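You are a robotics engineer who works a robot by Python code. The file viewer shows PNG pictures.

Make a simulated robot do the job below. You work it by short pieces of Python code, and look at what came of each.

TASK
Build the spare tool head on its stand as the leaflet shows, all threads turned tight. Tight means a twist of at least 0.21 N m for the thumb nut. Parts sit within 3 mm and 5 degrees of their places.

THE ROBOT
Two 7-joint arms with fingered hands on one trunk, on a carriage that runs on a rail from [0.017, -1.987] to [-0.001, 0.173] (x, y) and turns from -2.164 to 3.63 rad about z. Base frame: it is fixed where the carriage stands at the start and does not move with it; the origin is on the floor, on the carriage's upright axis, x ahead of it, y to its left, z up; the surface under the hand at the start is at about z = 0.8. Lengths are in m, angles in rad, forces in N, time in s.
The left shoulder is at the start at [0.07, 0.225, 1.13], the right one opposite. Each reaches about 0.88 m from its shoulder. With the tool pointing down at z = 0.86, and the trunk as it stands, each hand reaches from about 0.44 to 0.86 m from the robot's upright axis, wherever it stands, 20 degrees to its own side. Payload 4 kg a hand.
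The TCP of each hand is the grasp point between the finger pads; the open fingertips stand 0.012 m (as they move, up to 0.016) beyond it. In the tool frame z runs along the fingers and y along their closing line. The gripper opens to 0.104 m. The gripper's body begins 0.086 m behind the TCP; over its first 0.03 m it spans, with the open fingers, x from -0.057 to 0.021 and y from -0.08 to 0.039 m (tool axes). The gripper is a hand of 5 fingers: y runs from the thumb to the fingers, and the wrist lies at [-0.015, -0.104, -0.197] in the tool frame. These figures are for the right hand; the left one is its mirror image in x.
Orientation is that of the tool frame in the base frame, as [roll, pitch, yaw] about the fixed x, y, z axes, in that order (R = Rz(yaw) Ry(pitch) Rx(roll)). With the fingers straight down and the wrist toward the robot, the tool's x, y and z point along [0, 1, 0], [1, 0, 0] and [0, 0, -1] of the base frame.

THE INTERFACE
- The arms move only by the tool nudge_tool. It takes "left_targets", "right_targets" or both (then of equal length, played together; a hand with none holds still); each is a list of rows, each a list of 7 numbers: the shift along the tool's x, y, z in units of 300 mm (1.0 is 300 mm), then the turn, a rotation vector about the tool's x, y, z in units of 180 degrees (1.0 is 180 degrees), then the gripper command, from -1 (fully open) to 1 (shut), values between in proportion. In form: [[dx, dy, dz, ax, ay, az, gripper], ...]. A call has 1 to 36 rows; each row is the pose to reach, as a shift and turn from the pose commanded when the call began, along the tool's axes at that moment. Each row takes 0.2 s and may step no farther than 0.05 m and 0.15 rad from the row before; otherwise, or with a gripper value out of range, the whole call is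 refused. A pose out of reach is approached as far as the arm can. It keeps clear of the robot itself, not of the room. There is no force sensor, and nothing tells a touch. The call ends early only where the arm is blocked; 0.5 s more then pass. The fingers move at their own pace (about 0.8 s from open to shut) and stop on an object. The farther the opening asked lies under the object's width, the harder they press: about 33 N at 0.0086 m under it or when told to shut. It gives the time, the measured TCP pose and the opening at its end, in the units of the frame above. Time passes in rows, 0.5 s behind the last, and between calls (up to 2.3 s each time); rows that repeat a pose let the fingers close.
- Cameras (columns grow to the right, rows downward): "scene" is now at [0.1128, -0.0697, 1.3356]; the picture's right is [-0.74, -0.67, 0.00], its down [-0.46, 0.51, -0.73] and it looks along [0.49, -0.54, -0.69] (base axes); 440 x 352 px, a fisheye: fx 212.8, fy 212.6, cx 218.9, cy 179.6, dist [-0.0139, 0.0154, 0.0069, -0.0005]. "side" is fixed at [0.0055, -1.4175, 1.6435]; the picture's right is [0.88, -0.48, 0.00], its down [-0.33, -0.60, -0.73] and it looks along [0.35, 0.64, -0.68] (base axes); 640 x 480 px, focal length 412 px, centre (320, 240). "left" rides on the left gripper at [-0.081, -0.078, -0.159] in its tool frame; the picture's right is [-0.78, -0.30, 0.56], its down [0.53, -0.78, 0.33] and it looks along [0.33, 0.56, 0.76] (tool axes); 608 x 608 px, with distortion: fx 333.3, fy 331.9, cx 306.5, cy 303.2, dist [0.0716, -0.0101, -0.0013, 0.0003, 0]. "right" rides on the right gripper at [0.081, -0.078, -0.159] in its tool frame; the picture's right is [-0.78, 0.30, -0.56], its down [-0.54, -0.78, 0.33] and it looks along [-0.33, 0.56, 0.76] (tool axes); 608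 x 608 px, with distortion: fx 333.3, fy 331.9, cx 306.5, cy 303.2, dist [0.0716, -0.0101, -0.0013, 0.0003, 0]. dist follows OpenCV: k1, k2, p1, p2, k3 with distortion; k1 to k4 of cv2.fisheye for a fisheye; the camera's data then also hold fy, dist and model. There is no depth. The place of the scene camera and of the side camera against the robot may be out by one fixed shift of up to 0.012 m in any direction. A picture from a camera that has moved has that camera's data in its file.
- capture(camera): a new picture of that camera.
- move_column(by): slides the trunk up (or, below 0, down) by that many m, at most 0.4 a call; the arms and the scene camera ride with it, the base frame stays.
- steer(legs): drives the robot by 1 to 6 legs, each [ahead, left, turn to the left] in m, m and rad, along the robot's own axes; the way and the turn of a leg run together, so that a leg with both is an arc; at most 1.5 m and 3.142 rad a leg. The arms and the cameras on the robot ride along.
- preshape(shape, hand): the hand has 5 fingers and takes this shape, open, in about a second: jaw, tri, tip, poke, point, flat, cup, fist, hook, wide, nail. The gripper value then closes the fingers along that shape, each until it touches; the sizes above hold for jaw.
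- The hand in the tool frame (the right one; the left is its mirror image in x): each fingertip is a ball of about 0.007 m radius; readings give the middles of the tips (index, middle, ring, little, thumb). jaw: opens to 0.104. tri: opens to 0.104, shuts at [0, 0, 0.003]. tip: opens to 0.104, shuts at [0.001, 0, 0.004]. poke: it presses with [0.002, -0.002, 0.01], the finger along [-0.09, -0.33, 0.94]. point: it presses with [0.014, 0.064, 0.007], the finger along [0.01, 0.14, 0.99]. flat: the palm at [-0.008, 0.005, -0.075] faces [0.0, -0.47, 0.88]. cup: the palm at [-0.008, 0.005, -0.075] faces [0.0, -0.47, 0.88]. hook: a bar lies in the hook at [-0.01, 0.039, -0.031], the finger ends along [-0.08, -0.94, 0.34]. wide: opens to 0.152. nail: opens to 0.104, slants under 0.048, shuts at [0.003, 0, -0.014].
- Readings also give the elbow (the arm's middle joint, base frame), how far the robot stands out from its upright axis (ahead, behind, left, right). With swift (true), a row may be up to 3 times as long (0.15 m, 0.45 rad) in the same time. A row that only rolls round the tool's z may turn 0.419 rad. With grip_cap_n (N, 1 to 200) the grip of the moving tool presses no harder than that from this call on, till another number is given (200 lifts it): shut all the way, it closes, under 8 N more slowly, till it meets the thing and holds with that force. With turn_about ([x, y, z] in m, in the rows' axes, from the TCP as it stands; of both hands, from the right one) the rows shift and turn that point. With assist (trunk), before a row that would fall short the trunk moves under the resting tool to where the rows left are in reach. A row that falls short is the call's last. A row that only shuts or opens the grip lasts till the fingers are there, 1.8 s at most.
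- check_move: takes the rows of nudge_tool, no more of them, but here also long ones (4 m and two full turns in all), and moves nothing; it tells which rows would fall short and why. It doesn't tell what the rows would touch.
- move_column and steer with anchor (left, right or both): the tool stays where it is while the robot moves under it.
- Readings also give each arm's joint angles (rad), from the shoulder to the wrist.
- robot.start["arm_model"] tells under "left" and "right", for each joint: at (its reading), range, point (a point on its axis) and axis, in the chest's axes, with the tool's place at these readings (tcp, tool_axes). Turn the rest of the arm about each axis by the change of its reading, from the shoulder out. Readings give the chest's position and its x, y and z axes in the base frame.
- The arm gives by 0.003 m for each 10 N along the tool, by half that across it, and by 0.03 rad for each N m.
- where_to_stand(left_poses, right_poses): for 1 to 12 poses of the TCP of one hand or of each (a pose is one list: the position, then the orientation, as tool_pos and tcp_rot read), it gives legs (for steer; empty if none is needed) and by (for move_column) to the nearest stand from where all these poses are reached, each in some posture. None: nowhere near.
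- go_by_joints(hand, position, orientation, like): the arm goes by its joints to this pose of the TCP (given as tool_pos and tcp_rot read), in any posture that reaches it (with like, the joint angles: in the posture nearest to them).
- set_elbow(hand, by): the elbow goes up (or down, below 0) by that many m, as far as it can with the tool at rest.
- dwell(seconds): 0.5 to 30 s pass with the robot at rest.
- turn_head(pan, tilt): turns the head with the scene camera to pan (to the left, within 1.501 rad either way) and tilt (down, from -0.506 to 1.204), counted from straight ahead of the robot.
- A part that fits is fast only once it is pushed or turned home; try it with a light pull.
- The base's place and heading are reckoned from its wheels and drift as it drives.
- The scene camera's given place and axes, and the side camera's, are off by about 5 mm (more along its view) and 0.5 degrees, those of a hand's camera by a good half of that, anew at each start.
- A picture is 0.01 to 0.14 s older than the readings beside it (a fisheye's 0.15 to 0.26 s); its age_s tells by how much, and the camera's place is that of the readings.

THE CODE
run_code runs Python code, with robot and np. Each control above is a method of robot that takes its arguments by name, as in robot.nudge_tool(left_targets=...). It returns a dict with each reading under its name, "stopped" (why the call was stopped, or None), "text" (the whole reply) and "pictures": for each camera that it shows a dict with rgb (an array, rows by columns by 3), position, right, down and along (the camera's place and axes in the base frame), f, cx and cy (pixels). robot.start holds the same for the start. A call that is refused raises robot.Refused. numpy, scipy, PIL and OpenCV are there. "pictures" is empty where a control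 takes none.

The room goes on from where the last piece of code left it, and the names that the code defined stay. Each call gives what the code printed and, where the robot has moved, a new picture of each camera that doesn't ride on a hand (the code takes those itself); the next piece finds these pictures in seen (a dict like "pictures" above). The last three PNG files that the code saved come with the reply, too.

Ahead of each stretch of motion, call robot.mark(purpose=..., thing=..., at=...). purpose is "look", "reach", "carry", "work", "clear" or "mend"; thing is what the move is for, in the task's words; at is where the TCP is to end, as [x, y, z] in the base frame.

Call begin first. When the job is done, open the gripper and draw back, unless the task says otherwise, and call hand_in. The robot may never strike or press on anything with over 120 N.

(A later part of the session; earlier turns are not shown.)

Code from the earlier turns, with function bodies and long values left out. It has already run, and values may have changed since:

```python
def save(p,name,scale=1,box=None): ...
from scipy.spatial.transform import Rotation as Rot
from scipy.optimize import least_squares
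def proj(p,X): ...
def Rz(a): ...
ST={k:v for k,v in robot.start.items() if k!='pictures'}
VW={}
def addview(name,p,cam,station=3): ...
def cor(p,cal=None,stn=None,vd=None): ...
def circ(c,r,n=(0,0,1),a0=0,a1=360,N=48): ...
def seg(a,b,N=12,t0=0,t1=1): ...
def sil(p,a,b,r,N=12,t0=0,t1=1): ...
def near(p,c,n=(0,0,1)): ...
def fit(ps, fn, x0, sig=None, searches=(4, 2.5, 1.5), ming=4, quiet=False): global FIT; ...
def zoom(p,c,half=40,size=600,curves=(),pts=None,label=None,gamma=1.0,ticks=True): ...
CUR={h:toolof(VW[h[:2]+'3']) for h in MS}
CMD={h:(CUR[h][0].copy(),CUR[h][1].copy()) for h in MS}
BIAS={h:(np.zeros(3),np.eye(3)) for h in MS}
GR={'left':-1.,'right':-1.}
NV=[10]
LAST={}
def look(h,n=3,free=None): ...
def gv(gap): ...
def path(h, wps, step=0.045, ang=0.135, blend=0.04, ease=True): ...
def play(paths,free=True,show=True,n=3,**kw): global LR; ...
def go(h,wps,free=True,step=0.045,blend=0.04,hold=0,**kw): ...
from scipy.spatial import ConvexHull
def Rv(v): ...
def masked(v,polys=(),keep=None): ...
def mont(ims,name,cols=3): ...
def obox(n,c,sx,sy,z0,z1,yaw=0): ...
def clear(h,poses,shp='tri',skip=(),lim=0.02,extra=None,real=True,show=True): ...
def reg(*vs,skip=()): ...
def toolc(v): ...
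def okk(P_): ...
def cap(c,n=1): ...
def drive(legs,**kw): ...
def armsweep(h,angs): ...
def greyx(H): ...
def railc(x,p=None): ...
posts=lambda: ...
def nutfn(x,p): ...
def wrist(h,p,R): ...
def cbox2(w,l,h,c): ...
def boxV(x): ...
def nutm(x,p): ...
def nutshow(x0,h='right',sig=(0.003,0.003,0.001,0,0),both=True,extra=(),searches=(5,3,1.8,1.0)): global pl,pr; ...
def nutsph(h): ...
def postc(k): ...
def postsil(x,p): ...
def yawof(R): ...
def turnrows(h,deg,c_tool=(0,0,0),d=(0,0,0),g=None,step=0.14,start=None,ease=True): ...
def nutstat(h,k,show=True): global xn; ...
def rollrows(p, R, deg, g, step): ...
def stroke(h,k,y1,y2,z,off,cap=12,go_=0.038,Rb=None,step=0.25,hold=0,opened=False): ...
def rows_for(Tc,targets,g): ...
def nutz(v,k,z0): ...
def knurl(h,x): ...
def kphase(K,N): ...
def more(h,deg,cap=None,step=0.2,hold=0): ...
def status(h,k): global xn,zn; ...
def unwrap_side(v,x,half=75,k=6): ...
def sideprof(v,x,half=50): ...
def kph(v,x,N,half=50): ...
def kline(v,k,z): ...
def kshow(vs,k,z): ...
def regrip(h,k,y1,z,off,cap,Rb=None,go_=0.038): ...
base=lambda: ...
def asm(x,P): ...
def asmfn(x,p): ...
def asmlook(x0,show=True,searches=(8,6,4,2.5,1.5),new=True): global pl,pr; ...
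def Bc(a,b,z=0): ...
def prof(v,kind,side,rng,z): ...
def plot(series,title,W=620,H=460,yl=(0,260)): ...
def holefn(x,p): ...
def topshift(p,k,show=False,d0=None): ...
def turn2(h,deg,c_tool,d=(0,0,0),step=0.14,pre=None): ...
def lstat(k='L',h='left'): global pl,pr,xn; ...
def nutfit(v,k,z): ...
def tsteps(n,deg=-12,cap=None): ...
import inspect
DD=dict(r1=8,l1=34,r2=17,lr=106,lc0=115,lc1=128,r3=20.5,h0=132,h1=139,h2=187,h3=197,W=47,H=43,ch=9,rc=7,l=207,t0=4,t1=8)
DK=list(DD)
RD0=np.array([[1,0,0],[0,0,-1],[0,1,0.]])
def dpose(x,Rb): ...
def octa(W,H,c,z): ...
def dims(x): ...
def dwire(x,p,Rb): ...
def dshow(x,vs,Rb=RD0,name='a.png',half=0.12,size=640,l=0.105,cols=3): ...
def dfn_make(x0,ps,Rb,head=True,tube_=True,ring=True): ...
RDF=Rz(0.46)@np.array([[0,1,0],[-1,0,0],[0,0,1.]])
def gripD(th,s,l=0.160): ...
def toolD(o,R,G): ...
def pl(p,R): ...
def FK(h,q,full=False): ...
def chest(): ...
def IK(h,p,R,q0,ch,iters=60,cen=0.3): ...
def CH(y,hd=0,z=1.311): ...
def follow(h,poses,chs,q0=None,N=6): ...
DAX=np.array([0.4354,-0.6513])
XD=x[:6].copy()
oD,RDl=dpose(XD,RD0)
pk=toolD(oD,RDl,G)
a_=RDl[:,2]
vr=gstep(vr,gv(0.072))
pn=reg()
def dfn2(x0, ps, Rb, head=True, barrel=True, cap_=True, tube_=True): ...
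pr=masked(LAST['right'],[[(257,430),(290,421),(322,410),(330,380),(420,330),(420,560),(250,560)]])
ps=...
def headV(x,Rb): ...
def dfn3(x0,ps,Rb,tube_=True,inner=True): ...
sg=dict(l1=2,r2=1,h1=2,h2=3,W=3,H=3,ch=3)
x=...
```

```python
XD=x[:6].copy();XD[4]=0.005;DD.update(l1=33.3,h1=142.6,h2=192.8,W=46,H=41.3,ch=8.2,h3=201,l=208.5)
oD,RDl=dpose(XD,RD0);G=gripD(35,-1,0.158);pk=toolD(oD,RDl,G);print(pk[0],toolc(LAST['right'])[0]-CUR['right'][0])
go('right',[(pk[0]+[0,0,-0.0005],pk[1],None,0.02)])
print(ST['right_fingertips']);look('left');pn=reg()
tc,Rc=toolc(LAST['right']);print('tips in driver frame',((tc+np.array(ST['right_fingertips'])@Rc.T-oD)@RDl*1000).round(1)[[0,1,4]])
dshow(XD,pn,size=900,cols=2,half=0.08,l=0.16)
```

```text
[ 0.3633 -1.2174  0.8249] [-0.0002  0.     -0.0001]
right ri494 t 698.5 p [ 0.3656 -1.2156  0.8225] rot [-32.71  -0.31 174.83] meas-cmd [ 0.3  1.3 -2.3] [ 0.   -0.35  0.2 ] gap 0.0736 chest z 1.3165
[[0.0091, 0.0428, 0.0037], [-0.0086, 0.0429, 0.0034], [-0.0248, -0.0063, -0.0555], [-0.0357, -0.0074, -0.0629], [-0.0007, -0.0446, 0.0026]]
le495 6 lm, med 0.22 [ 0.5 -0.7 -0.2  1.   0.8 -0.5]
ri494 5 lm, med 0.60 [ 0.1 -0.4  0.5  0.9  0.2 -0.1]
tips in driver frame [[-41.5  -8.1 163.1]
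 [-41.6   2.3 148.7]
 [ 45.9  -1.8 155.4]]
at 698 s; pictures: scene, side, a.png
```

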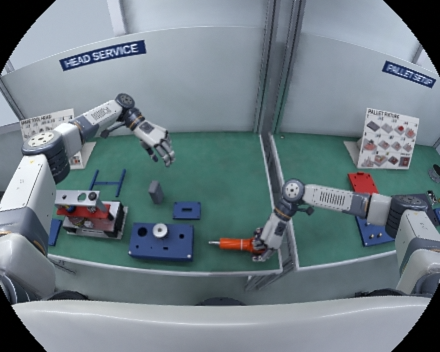

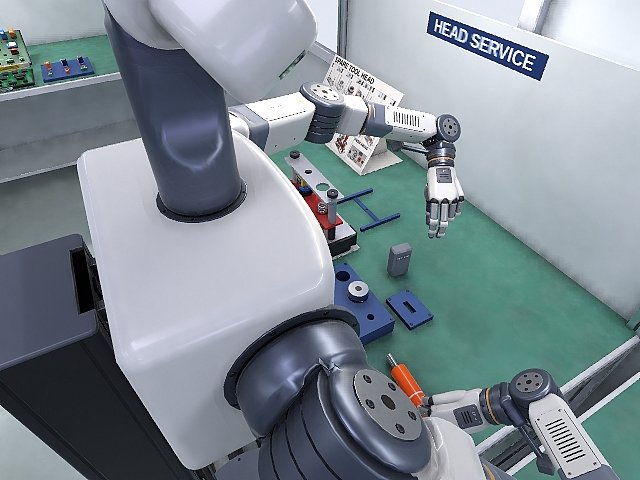

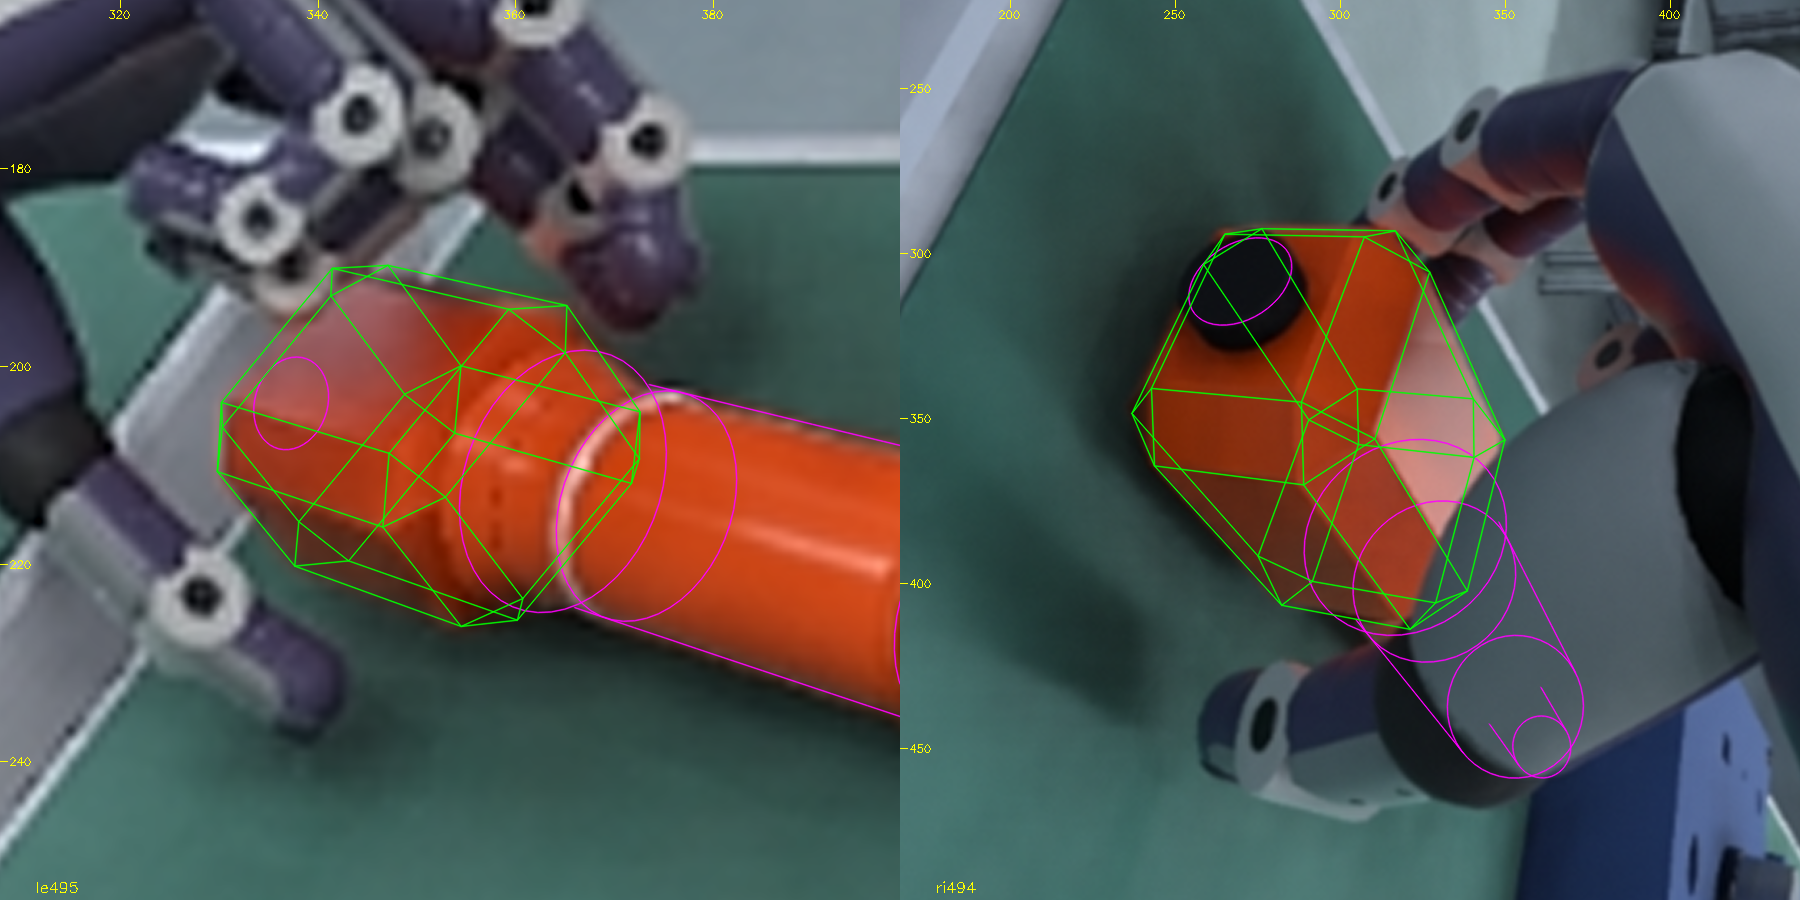

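```python
p,R=CMD['right'];p2=p+np.array([-0.002,-0.0015,0.002])
play({'right':[(p2,R,GR['right']),(p2,R,1.0),(p2,R,1.0)]},free=False,grip_cap_n=33)
print(ST['right_fingertips']);look('left');pn=reg()
tc,Rc=toolc(LAST['right']);print('tips in driver frame',((tc+np.array(ST['right_fingertips'])@Rc.T-oD)@RDl*1000).round(1)[[0,1,4]])
dshow(XD,pn,size=900,cols=2,half=0.11,l=0.12)
```

```text
right ri496 t 700.9 p [ 0.3632 -1.2178  0.8248] rot [-32.72  -0.38 174.77] meas-cmd [-0.1  0.6 -1.9] [ 0.01 -0.29  0.14] gap 0.0327 chest z 1.3165
[[0.0099, 0.0251, 0.0039], [-0.0075, 0.0254, 0.0043], [-0.0248, -0.0069, -0.062], [-0.036, -0.0079, -0.0684], [0.0006, -0.0298, 0.0037]]
le497 6 lm, med 0.27 [ 0.5 -0.7 -0.2  1.   0.8 -0.5]
ri496 6 lm, med 0.54 [ 0.2 -0.2  0.3  0.6  0.3 -0.2]
tips in driver frame [[-25.7  -6.3 166. ]
 [-26.    3.3 151.5]
 [ 29.2  -1.  158.4]]
at 701 s; pictures: scene, side, a.png
```

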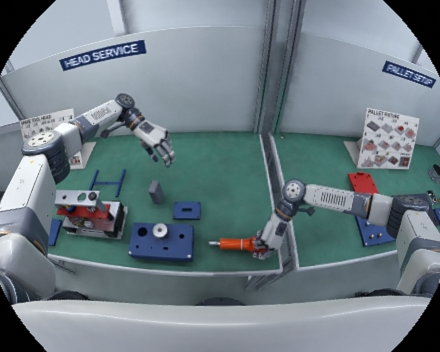

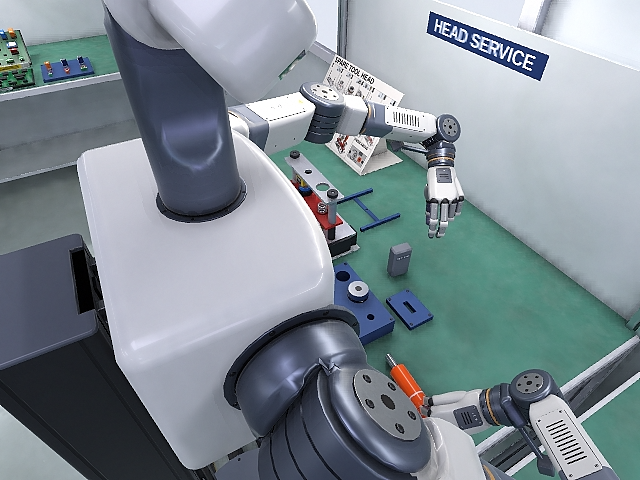

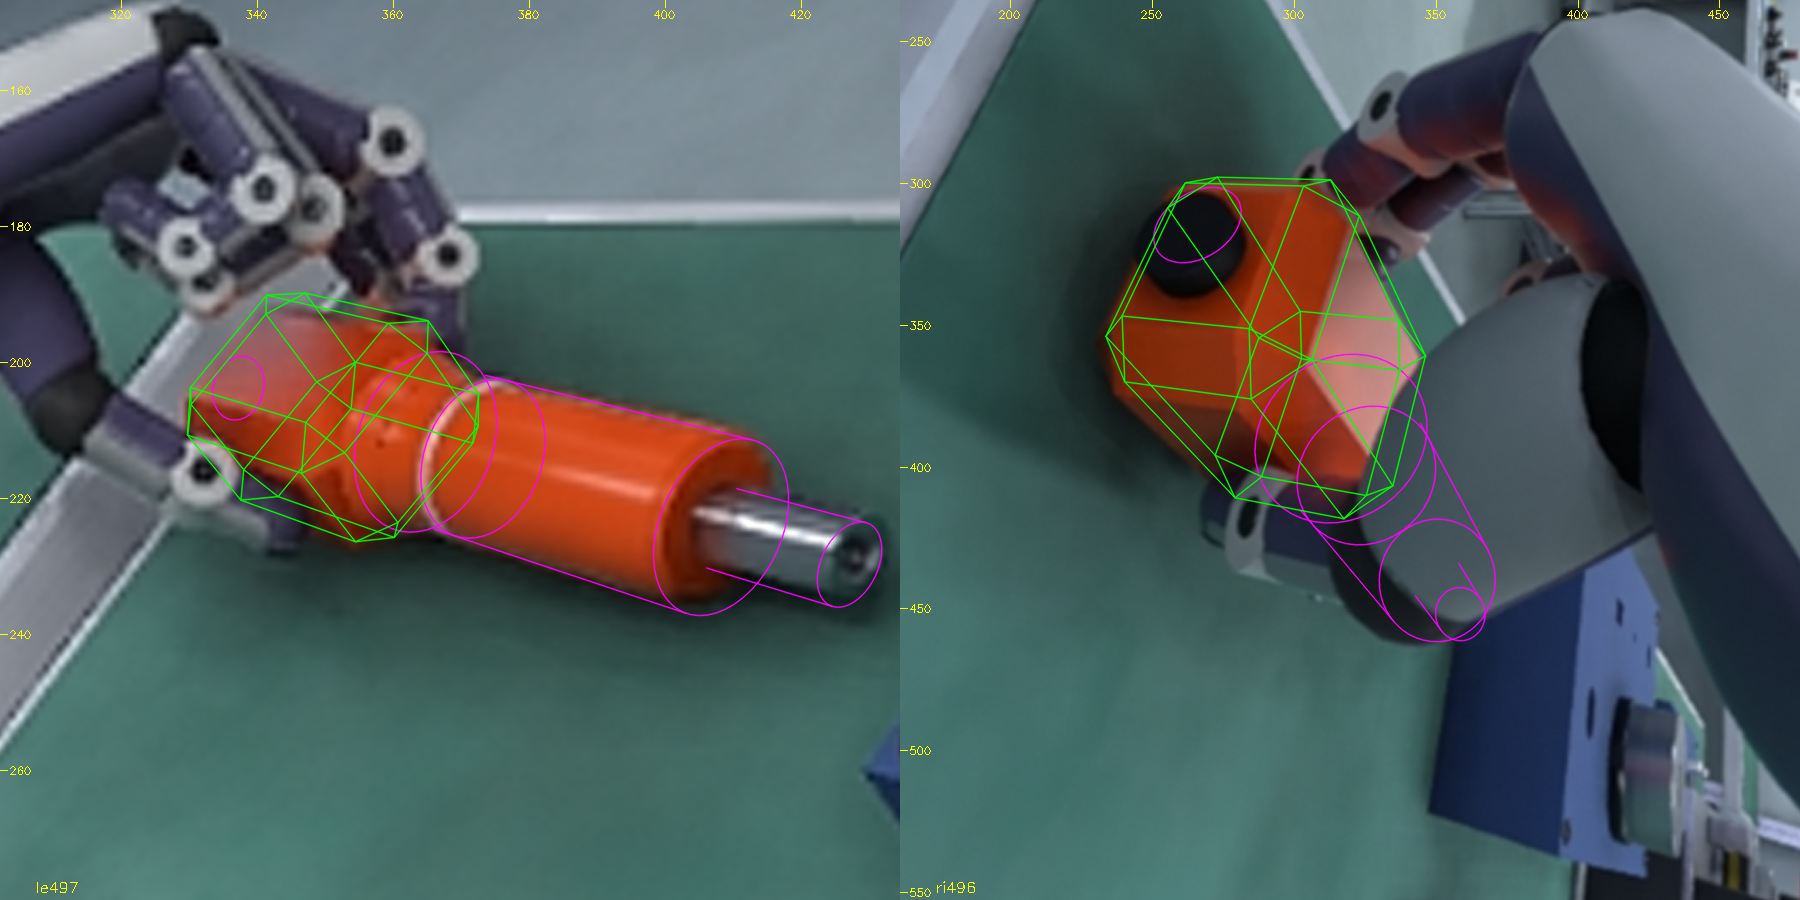

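```python
tc,Rc=toolc(LAST['right']);HD=(Rc.T@(oD+[0.0012,0,0]-tc),Rc.T@RDl)   # driver in hand
def drv_now(): tc,Rc=toolc(LAST['right']);return tc+Rc@HD[0],Rc@HD[1]
def tool_drv(o,R): Rt=R@HD[1].T;return np.asarray(o)-Rt@HD[0],Rt
def drvsph(): return np.array([HD[0]+HD[1]@[r*np.cos(t),r*np.sin(t),l] for l,r in[(0.008,0),(0.024,0),(0.041,0.0095),(0.07,0.0095),(0.1,0.0095),(0.13,0.0125),(0.15,0.016),(0.19,0.016)] for t in np.arange(6)*np.pi/3])
w=Rot.from_matrix(RDF@RDl.T).as_rotvec();print(np.degrees(np.linalg.norm(w)),w/np.linalg.norm(w))
piv=oD+RDl@[0,-0.0175,0.036]
Q1=Rv(RDl[:,0]*np.radians(-12));Q2=Rv(RDl[:,0]*np.radians(-22))
W1=tool_drv(piv+Q1@(oD-piv)+[0,0,0.002],Q1@RDl);W2=tool_drv(piv+Q2@(oD-piv)+[0,0,0.018],Rz(-10)@Q2@RDl)
W3=tool_drv(np.r_[DAX[0]+0.003,DAX[1]-0.40,1.04],RDF)
print((Q1@RDl)[:,2],W1[0],W2[0],W3[0])
for o in follow('right',[CUR['right'],W1,W2,W3],[chest()]*4,N=10): print(o)
vr=path('right',[(W1[0],W1[1],None,0.012),(W2[0],W2[1],None,0.015)],blend=0.02,ang=0.08);print(len(vr))
okk({'right':vr});clear('right',vr,skip=('drvH','drvB'),extra=drvsph(),real=False,lim=0.04)
```

```text
115.40786642577862 [-0.5572  0.604  -0.5698]
[-0.0885 -0.9662  0.242 ] [ 0.3623 -1.21    0.852 ] [ 0.3385 -1.1949  0.8873] [ 0.4409 -1.0495  1.2001]
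(array([ 0.86,  0.68, -1.45,  1.66,  1.74, -1.38, -2.33]), 0.0, 0.37, array([ 0.29, -1.53,  1.14]))
(array([ 0.92,  0.68, -1.48,  1.83,  1.69, -1.36, -1.9 ]), 0.0, 0.63, array([ 0.3 , -1.53,  1.15]))
(array([ 1.31,  0.24, -1.18,  1.24,  2.32, -1.6 , -0.17]), 0.0, 0.41, array([ 0.4 , -1.39,  1.24]))
7
every row is in reach
Traceback (most recent call last):
  File "code362", line 13, in <module>
    okk({'right':vr});clear('right',vr,skip=('drvH','drvB'),extra=drvsph(),real=False,lim=0.04)
                      ~~~~~^^^^^^^^^^^^^^^^^^^^^^^^^^^^^^^^^^^^^^^^^^^^^^^^^^^^^^^^^^^^^^^^^^^^
  File "code125", line 34, in clear
    if extra is not None: C=np.r_[C,np.c_[extra,np.full(len(extra),8)]]
                            ~~~~~^^^^^^^^^^^^^^^^^^^^^^^^^^^^^^^^^^^^^^
ValueError: all the input array dimensions except for the concatenation axis must match exactly, but along dimension 1, the array at index 0 has size 5 and the array at index 1 has size 4
at 701 s; pictures: scene, side
```

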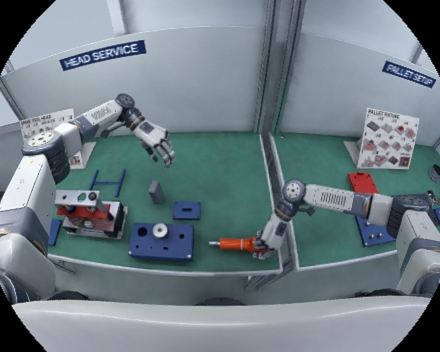

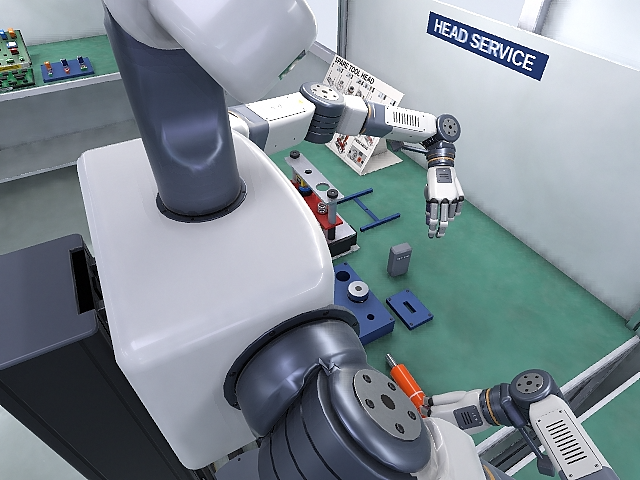

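```python
def drvsph(): return np.array([np.r_[HD[0]+HD[1]@[0,0,l],r] for l,r in[(0.008,0.0085),(0.022,0.0085),(0.05,0.0185),(0.07,0.018),(0.09,0.018),(0.11,0.018),(0.13,0.021),(0.155,0.026),(0.185,0.026)]])
W2=(np.array([0.366,-1.205,0.892]),Rz(-6)@Q2@RDl@HD[1].T)
vr=path('right',[(W1[0],W1[1],None,0.012),(W2[0],W2[1],None,0.015)],blend=0.02,ang=0.08)
ok=okk({'right':vr});b=clear('right',vr,skip=('drvH','drvB'),extra=drvsph(),real=False,lim=0.05)
print([round(float((p+BIAS['right'][0]+R@HD[0])[2]),4) for p,R,g in vr])
if ok and b.get('rack',(1,))[0]>0.02:
    robot.mark(purpose="carry",thing="driver",at=[0.438,-0.650,1.066])
    play({'right':vr},free=False);print(ST['right_fingertips']);look('left');pn=reg()
    o,R=drv_now();dshow(np.r_[o,0,0,0],pn,Rb=R,size=900,cols=2,half=0.11,l=0.12)
```

```text
every row is in reach
right clear: {'table': (np.float64(0.8), 'held', 0)}
[0.8153, 0.8133, 0.8116, 0.8131, 0.8175, 0.822, 0.8244]
right ri498 t 702.9 p [ 0.3637 -1.2062  0.8933] rot [-11.04  -0.24 168.61] meas-cmd [-2.  0. -1.] [ 0.26 -0.59  0.09] gap 0.0316 chest z 1.3147
[[0.0091, 0.0244, 0.0044], [-0.0058, 0.0254, 0.0048], [-0.0252, -0.0055, -0.0655], [-0.0366, -0.0066, -0.0718], [0.0006, -0.0298, 0.0037]]
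le499 6 lm, med 0.21 [ 0.6 -0.7 -0.3  1.   0.9 -0.5]
ri498 4 lm, med 0.30 [ 0.2  0.2 -0.  -0.2  0.2 -0. ]
at 703 s; pictures: scene, side, a.png
```

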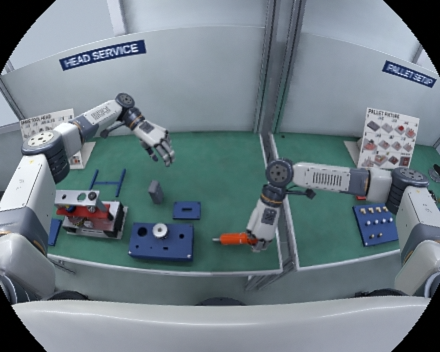

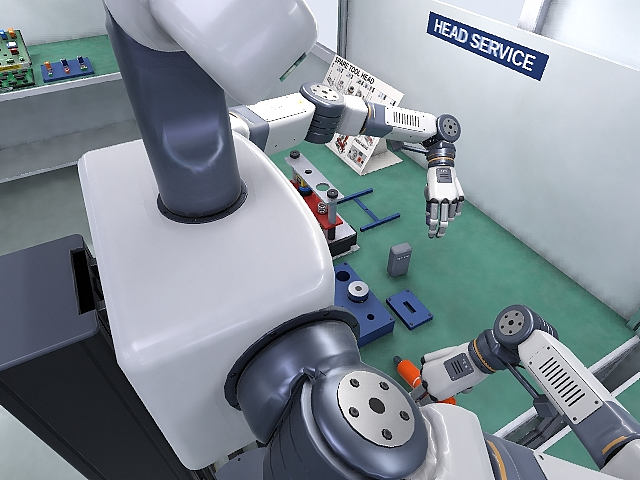

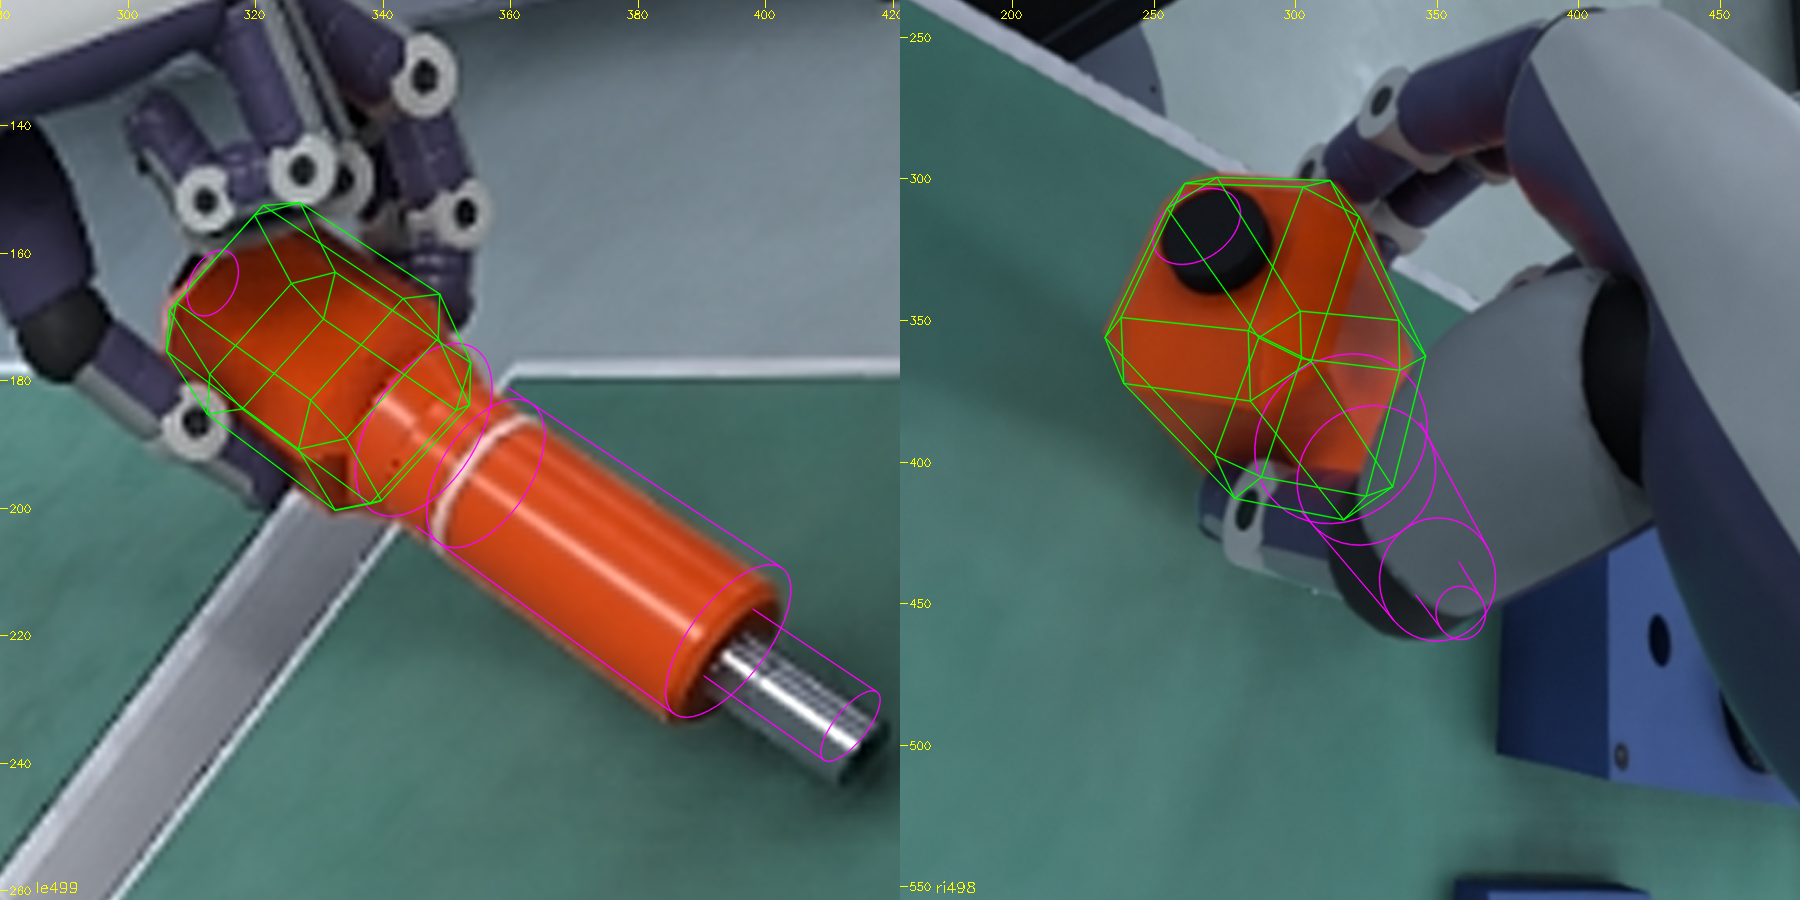

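```python
def redv(p,polys=()):
    q=masked(p['name'],polys) if polys else dict(p);r=q['rgb'].astype(float);c=np.clip((r[...,0]-r[...,1])/(r[...,0]+r[...,1]+25)*300+60,0,255).astype(np.uint8);q['rgb0']=q['rgb'];q['rgb']=np.dstack([c]*3);return q
mont([zoom(redv(pn[0]),(355,195),half=70,size=900),zoom(redv(pn[1]),(300,350),half=90,size=900),zoom(pn[0],(355,195),half=70,size=900),zoom(pn[1],(300,350),half=90,size=900,gamma=0.7)],'a.png',2)
```

```text
at 703 s; pictures: a.png
```

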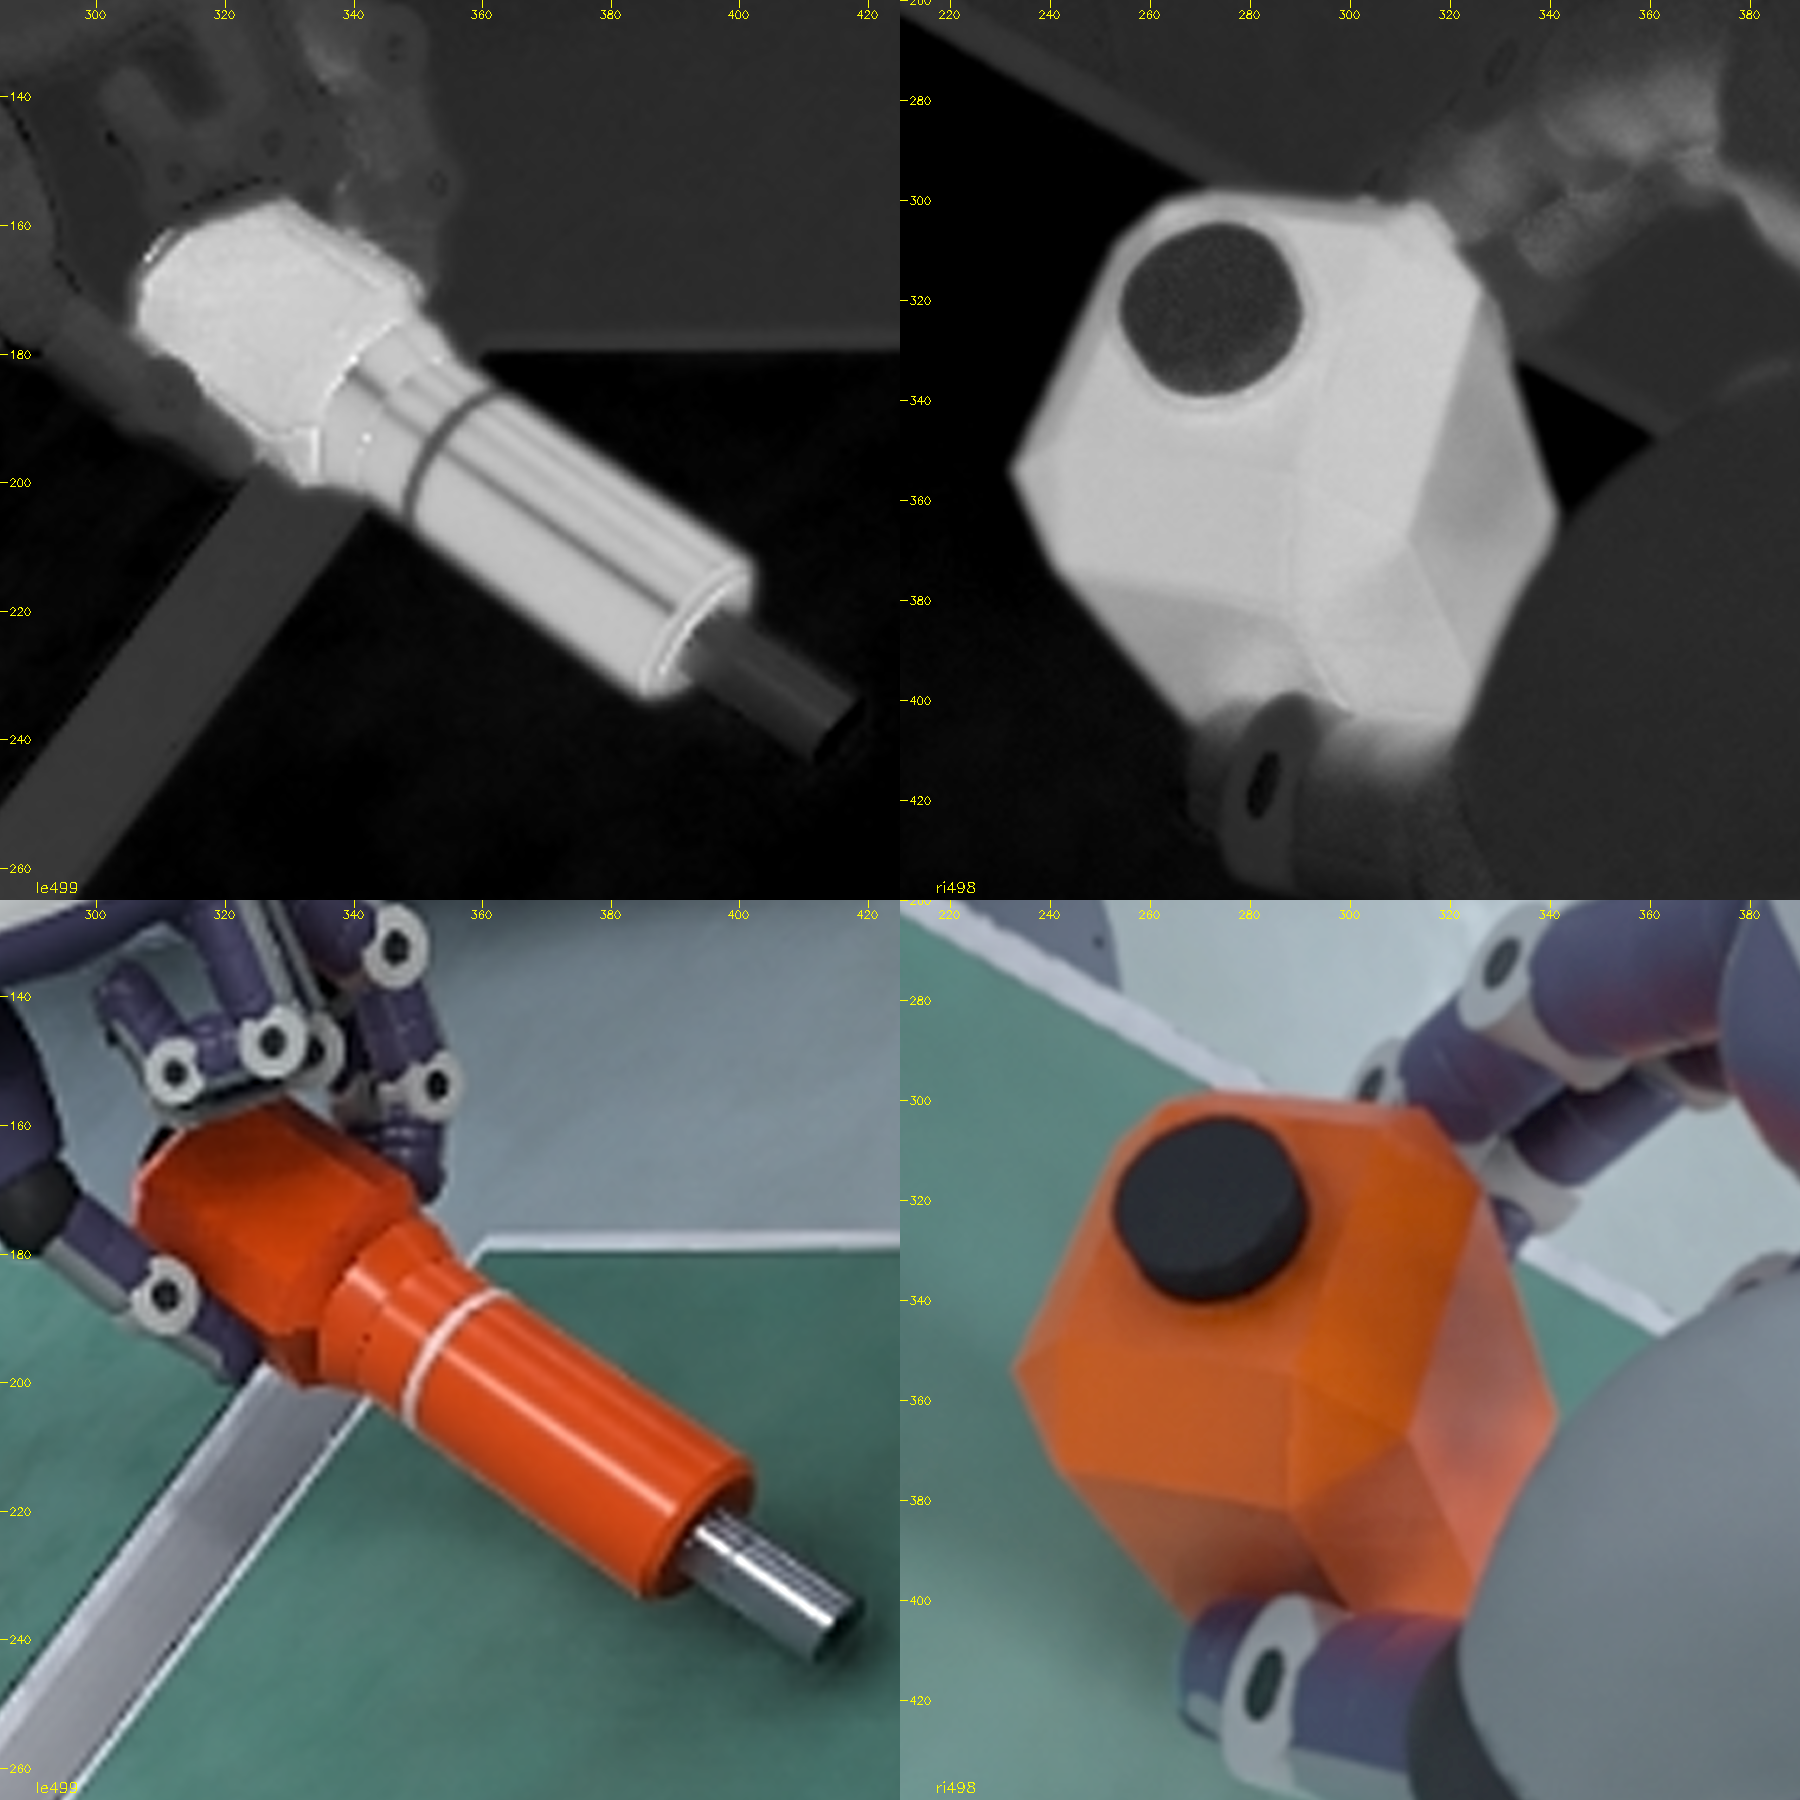

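```python
def chbox(W,H,c,z0,z1):
    # box chamfered on all edges: 24 vertices
    V=[];a,b,h=W/2,H/2,(z1-z0)/2
    for sx in(1,-1):
        for sy in(1,-1):
            for sz in(1,-1): V+=[[sx*a,sy*(b-c),sz*(h-c)],[sx*(a-c),sy*b,sz*(h-c)],[sx*(a-c),sy*(b-c),sz*h]]
    return np.array(V)+[0,0,(z0+z1)/2]
def polyedges(V):
    H=ConvexHull(V);F={}
    for s,eq in zip(H.simplices,H.equations):
        for i,j in((0,1),(1,2),(0,2)): F.setdefault(tuple(sorted((s[i],s[j]))),[]).append(eq)
    return [(k,v) for k,v in F.items() if len(v)==2 and v[0][:3]@v[1][:3]<0.99]
def hV(x,Rb):
    o,R=dpose(x,Rb);d=dims(x);return o+chbox(d['W'],d['H'],d['ch'],d['h1']-d['ch'],d['h2']+d['ch'])/1000@R.T
def visE(V,p,minpx=8,th=0.08):
    u=proj(p,V);E=[]
    for (i,j),eqs in polyedges(V):
        v=p['position']-(V[i]+V[j])/2;v/=np.linalg.norm(v);f=[e[:3]@v for e in eqs];L=np.linalg.norm(u[i]-u[j])
        if max(f)>th and L>minpx: E.append((i,j,int(min(14,max(4,L/2.5))),min(f)<0))
    return E
def dfn4(x0,ps,Rb,tube_=True,inner=0.25):
    o0,R0_=dpose(x0,Rb);V0=hV(x0,Rb);IE={};FR={};NA={};d0=dims(x0);V0d=(V0-o0)@R0_
    for p in ps:
        L=np.linalg.norm(p['position']-o0-R0_[:,2]*0.167);FR[p['name']]=(p['position']-o0)@R0_[:,2];NA[p['name']]=near(p,o0+R0_[:,2]*0.1,R0_[:,2])
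        IE[p['name']]=[e for e in visE(V0,p,minpx=6) if (e[3] or L<inner) and max(V0d[e[0],2],V0d[e[1],2])>d0['h1']/1000+0.002]
    def fn(x,p):
        o,R=dpose(x,Rb);d=dims(x);a=R[:,2];A=lambda l:o+a*l/1000;V=hV(x,Rb);c=[seg(V[i],V[j],n,0.15,0.85) for i,j,n,s in IE[p['name']]];n_=NA[p['name']]
        if p.get('nobarrel'): return c
        if tube_: c+=sil(p,A(2),A(d['l1']-10),d['r1']/1000,8)
        c+=sil(p,A(d['l1']+5),A(d['lr']-4),d['r2']/1000,20)
        if FR[p['name']]>0.04: c+=[circ(A(d['l1']+1),(d['r2']-0.5)/1000,a,n_-70,n_+70,10)]+([circ(A(0),d['r1']/1000,a,n_-60,n_+60,8)] if tube_ else [])
        else: c+=[circ(A(0),d['r1']/1000,a,n_+110,n_+250,8)] if tube_ else []
        return c
    return fn
def fshow(fn,x,ps,cs,halves,name='a.png',size=900,gamma=0.75):
    mont([zoom(p,c,half=h,size=size,curves=fn(x,p),gamma=gamma) for p,c,h in zip(ps,cs,halves)],name,min(len(ps),2 if size>700 else 3))
o,R=drv_now();W,H,c=46,41.3,8.2;h1,h2=142.6,192.8
P3=np.array([[W/2-c,H/2-c,h2+c],[-W/2+c,H/2-c,h2+c],[W/2-c,-H/2+c,h2+c],[W/2,H/2-c,h2],[W/2-c,H/2,h2],[W/2,-H/2+c,h2],[W/2-c,-H/2,h2],[-W/2+c,H/2,h2],[-W/2+c,H/2,h1]])/1000
U=np.array([(290,354),(305,310),(244,349),(288,382),(312,368),(242,374),(232,354),(326,318),(341,363)],float)
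def f(x): oo,RR=dpose(x,R);return np.r_[(proj(pn[1],oo+P3@RR.T)-U).ravel(),(proj(pn[0],oo[None])-[414.5,238]).ravel()*2,(proj(pn[0],(oo+RR[:,2]*0.035)[None])-[393.5,221.5]).ravel()]
r=least_squares(f,np.r_[o,0,0,0],x_scale=0.01);print((r.x[:3]-o)*1000,np.degrees(R.T@r.x[3:]),f(r.x).round(1))
FMASK=[[(262,402),(285,397),(305,401),(322,401),(328,380),(341,362),(420,300),(420,480),(255,480)]]
pr=masked(LAST['right'],FMASK);pr['nobarrel']=True;pl_=masked(LAST['left'],[[(310,180),(316,181),(327,197),(318,204),(300,190)],[(305,150),(330,150),(328,156),(310,164)]])
x=np.r_[r.x,[DD[k]/1000 for k in DK]];sg=dict(h1=2,h2=0,W=2,H=2,ch=2)
for it in range(2):
    fn=dfn4(x,[pl_,pr],R);x=fit([pl_,pr],fn,x,np.r_[0.003,0.003,0.003,0.05,0.05,0.05,[sg.get(k,0)/1000 for k in DK]],searches=(2.5,1.5),ming=2,quiet=it<1)
print({k:round(float(v*1000),1) for k,v in zip(DK,x[6:])},np.degrees(R.T@x[3:6]));fshow(fn,x,[pl_,pr],[(355,195),(300,350)],[70,80])
```

```text
[ -2.607   -6.5794 -13.1011] [-5.0552  0.6409  0.3488] [-0.9  2.9  2.5 -4.9 -2.6  0.9  0.6 -0.4 -1.6  0.1 -0.6 -0.7  1.7  2.1  0.4 -1.8  1.5  0.2  0.6  0.7  1.2  2.5]
fit [ 0.3904 -1.0741  0.8128 -0.1059  0.0269  0.022   0.008   0.0333  0.0175  0.108   0.116   0.129   0.0205  0.133   0.1426  0.1928  0.201   0.0455  0.0415
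  0.0089  0.008   0.2085  0.004   0.008 ] sd [0.34 0.42 0.57 3.38 3.23 2.31 0.   0.   0.   0.   0.   0.   0.   0.   2.   0.   0.   0.17 0.16 0.07 0.   0.   0.   0.  ] inl 258/350 med 0.13
{'r1': 8.0, 'l1': 33.3, 'r2': 17.5, 'lr': 108.0, 'lc0': 116.0, 'lc1': 129.0, 'r3': 20.5, 'h0': 133.0, 'h1': 142.6, 'h2': 192.8, 'h3': 201.0, 'W': 45.5, 'H': 41.5, 'ch': 8.9, 'rc': 8.0, 'l': 208.5, 't0': 4.0, 't1': 8.0} [-6.2545  1.2772  0.2228]
at 703 s; pictures: a.png
```

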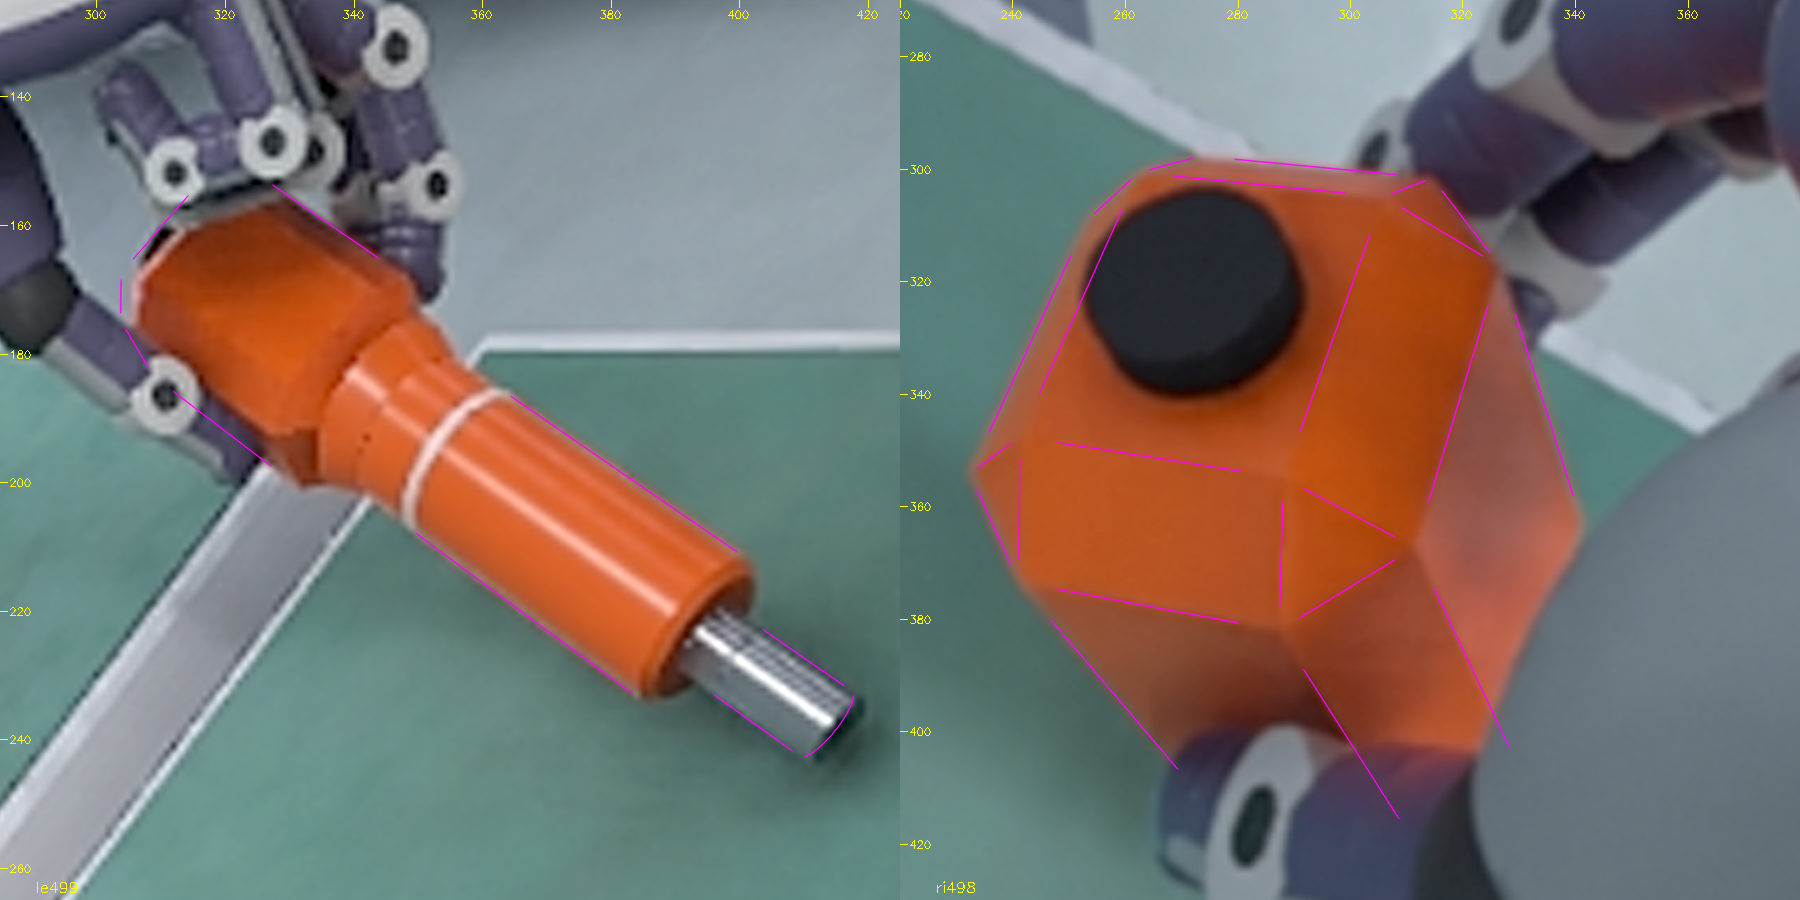

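```python
src=inspect.getsource(dfn4).replace("else: c+=[circ(A(0),d['r1']/1000,a,n_+110,n_+250,8)] if tube_ else []","else: c+=([circ(A(0),d['r1']/1000,a,n_-60,n_+60,8)] if tube_ else [])+[circ(A(d['l1']),(d['r2']-1.5)/1000,a,n_-70,n_+70,10),circ(A(d['lr']),d['r2']/1000,a,n_-60,n_+60,3)][:1]")
exec(src)
x[:3]-=dpose(x,R)[1][:,2]*0.004
for it in range(2):
    fn=dfn4(x,[pl_,pr],R);x=fit([pl_,pr],fn,x,np.r_[0.003,0.003,0.003,0.05,0.05,0.05,[dict(h2=3,W=2,H=2,ch=2).get(k,0)/1000 for k in DK]],searches=(2,1.5),ming=2,quiet=it<1)
print({k:round(float(v*1000),1) for k,v in zip(DK,x[6:])},np.degrees(R.T@x[3:6]))
def fixv(cam):
    c=cap(cam,3);NV[0]+=1;n=cam[:2]+str(NV[0]);addview(n,c,cam);return cor(n)
psc,psi=fixv('scene'),fixv('side');oo,RR=dpose(x,R)
mont([zoom(pl_,(355,195),half=70,size=800,curves=fn(x,pl_)),zoom(pr,(300,350),half=80,size=800,curves=fn(x,pr)),zoom(psc,oo,half=25,size=800,curves=dwire(x,psc,R)[:9]),zoom(psi,oo,half=30,size=800,curves=dwire(x,psi,R)[:9])],'a.png',2)
print('tube low edge',oo[2]-0.008*np.hypot(RR[0,2],RR[1,2]))
```

```text
fit [ 0.3909 -1.0712  0.8113 -0.1066  0.022   0.0243  0.008   0.0333  0.0175  0.108   0.116   0.129   0.0205  0.133   0.1426  0.1918  0.201   0.0459  0.041
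  0.0089  0.008   0.2085  0.004   0.008 ] sd [0.54 0.9  0.81 5.88 6.7  3.65 0.   0.   0.   0.   0.   0.   0.   0.   0.   0.77 0.   0.27 0.26 0.14 0.   0.   0.   0.  ] inl 144/359 med 0.17
{'r1': 8.0, 'l1': 33.3, 'r2': 17.5, 'lr': 108.0, 'lc0': 116.0, 'lc1': 129.0, 'r3': 20.5, 'h0': 133.0, 'h1': 142.6, 'h2': 191.8, 'h3': 201.0, 'W': 45.9, 'H': 41.0, 'ch': 8.9, 'rc': 8.0, 'l': 208.5, 't0': 4.0, 't1': 8.0} [-6.2362  1.2832  0.5308]
tube low edge 0.8044071558717713
at 703 s; pictures: a.png
```

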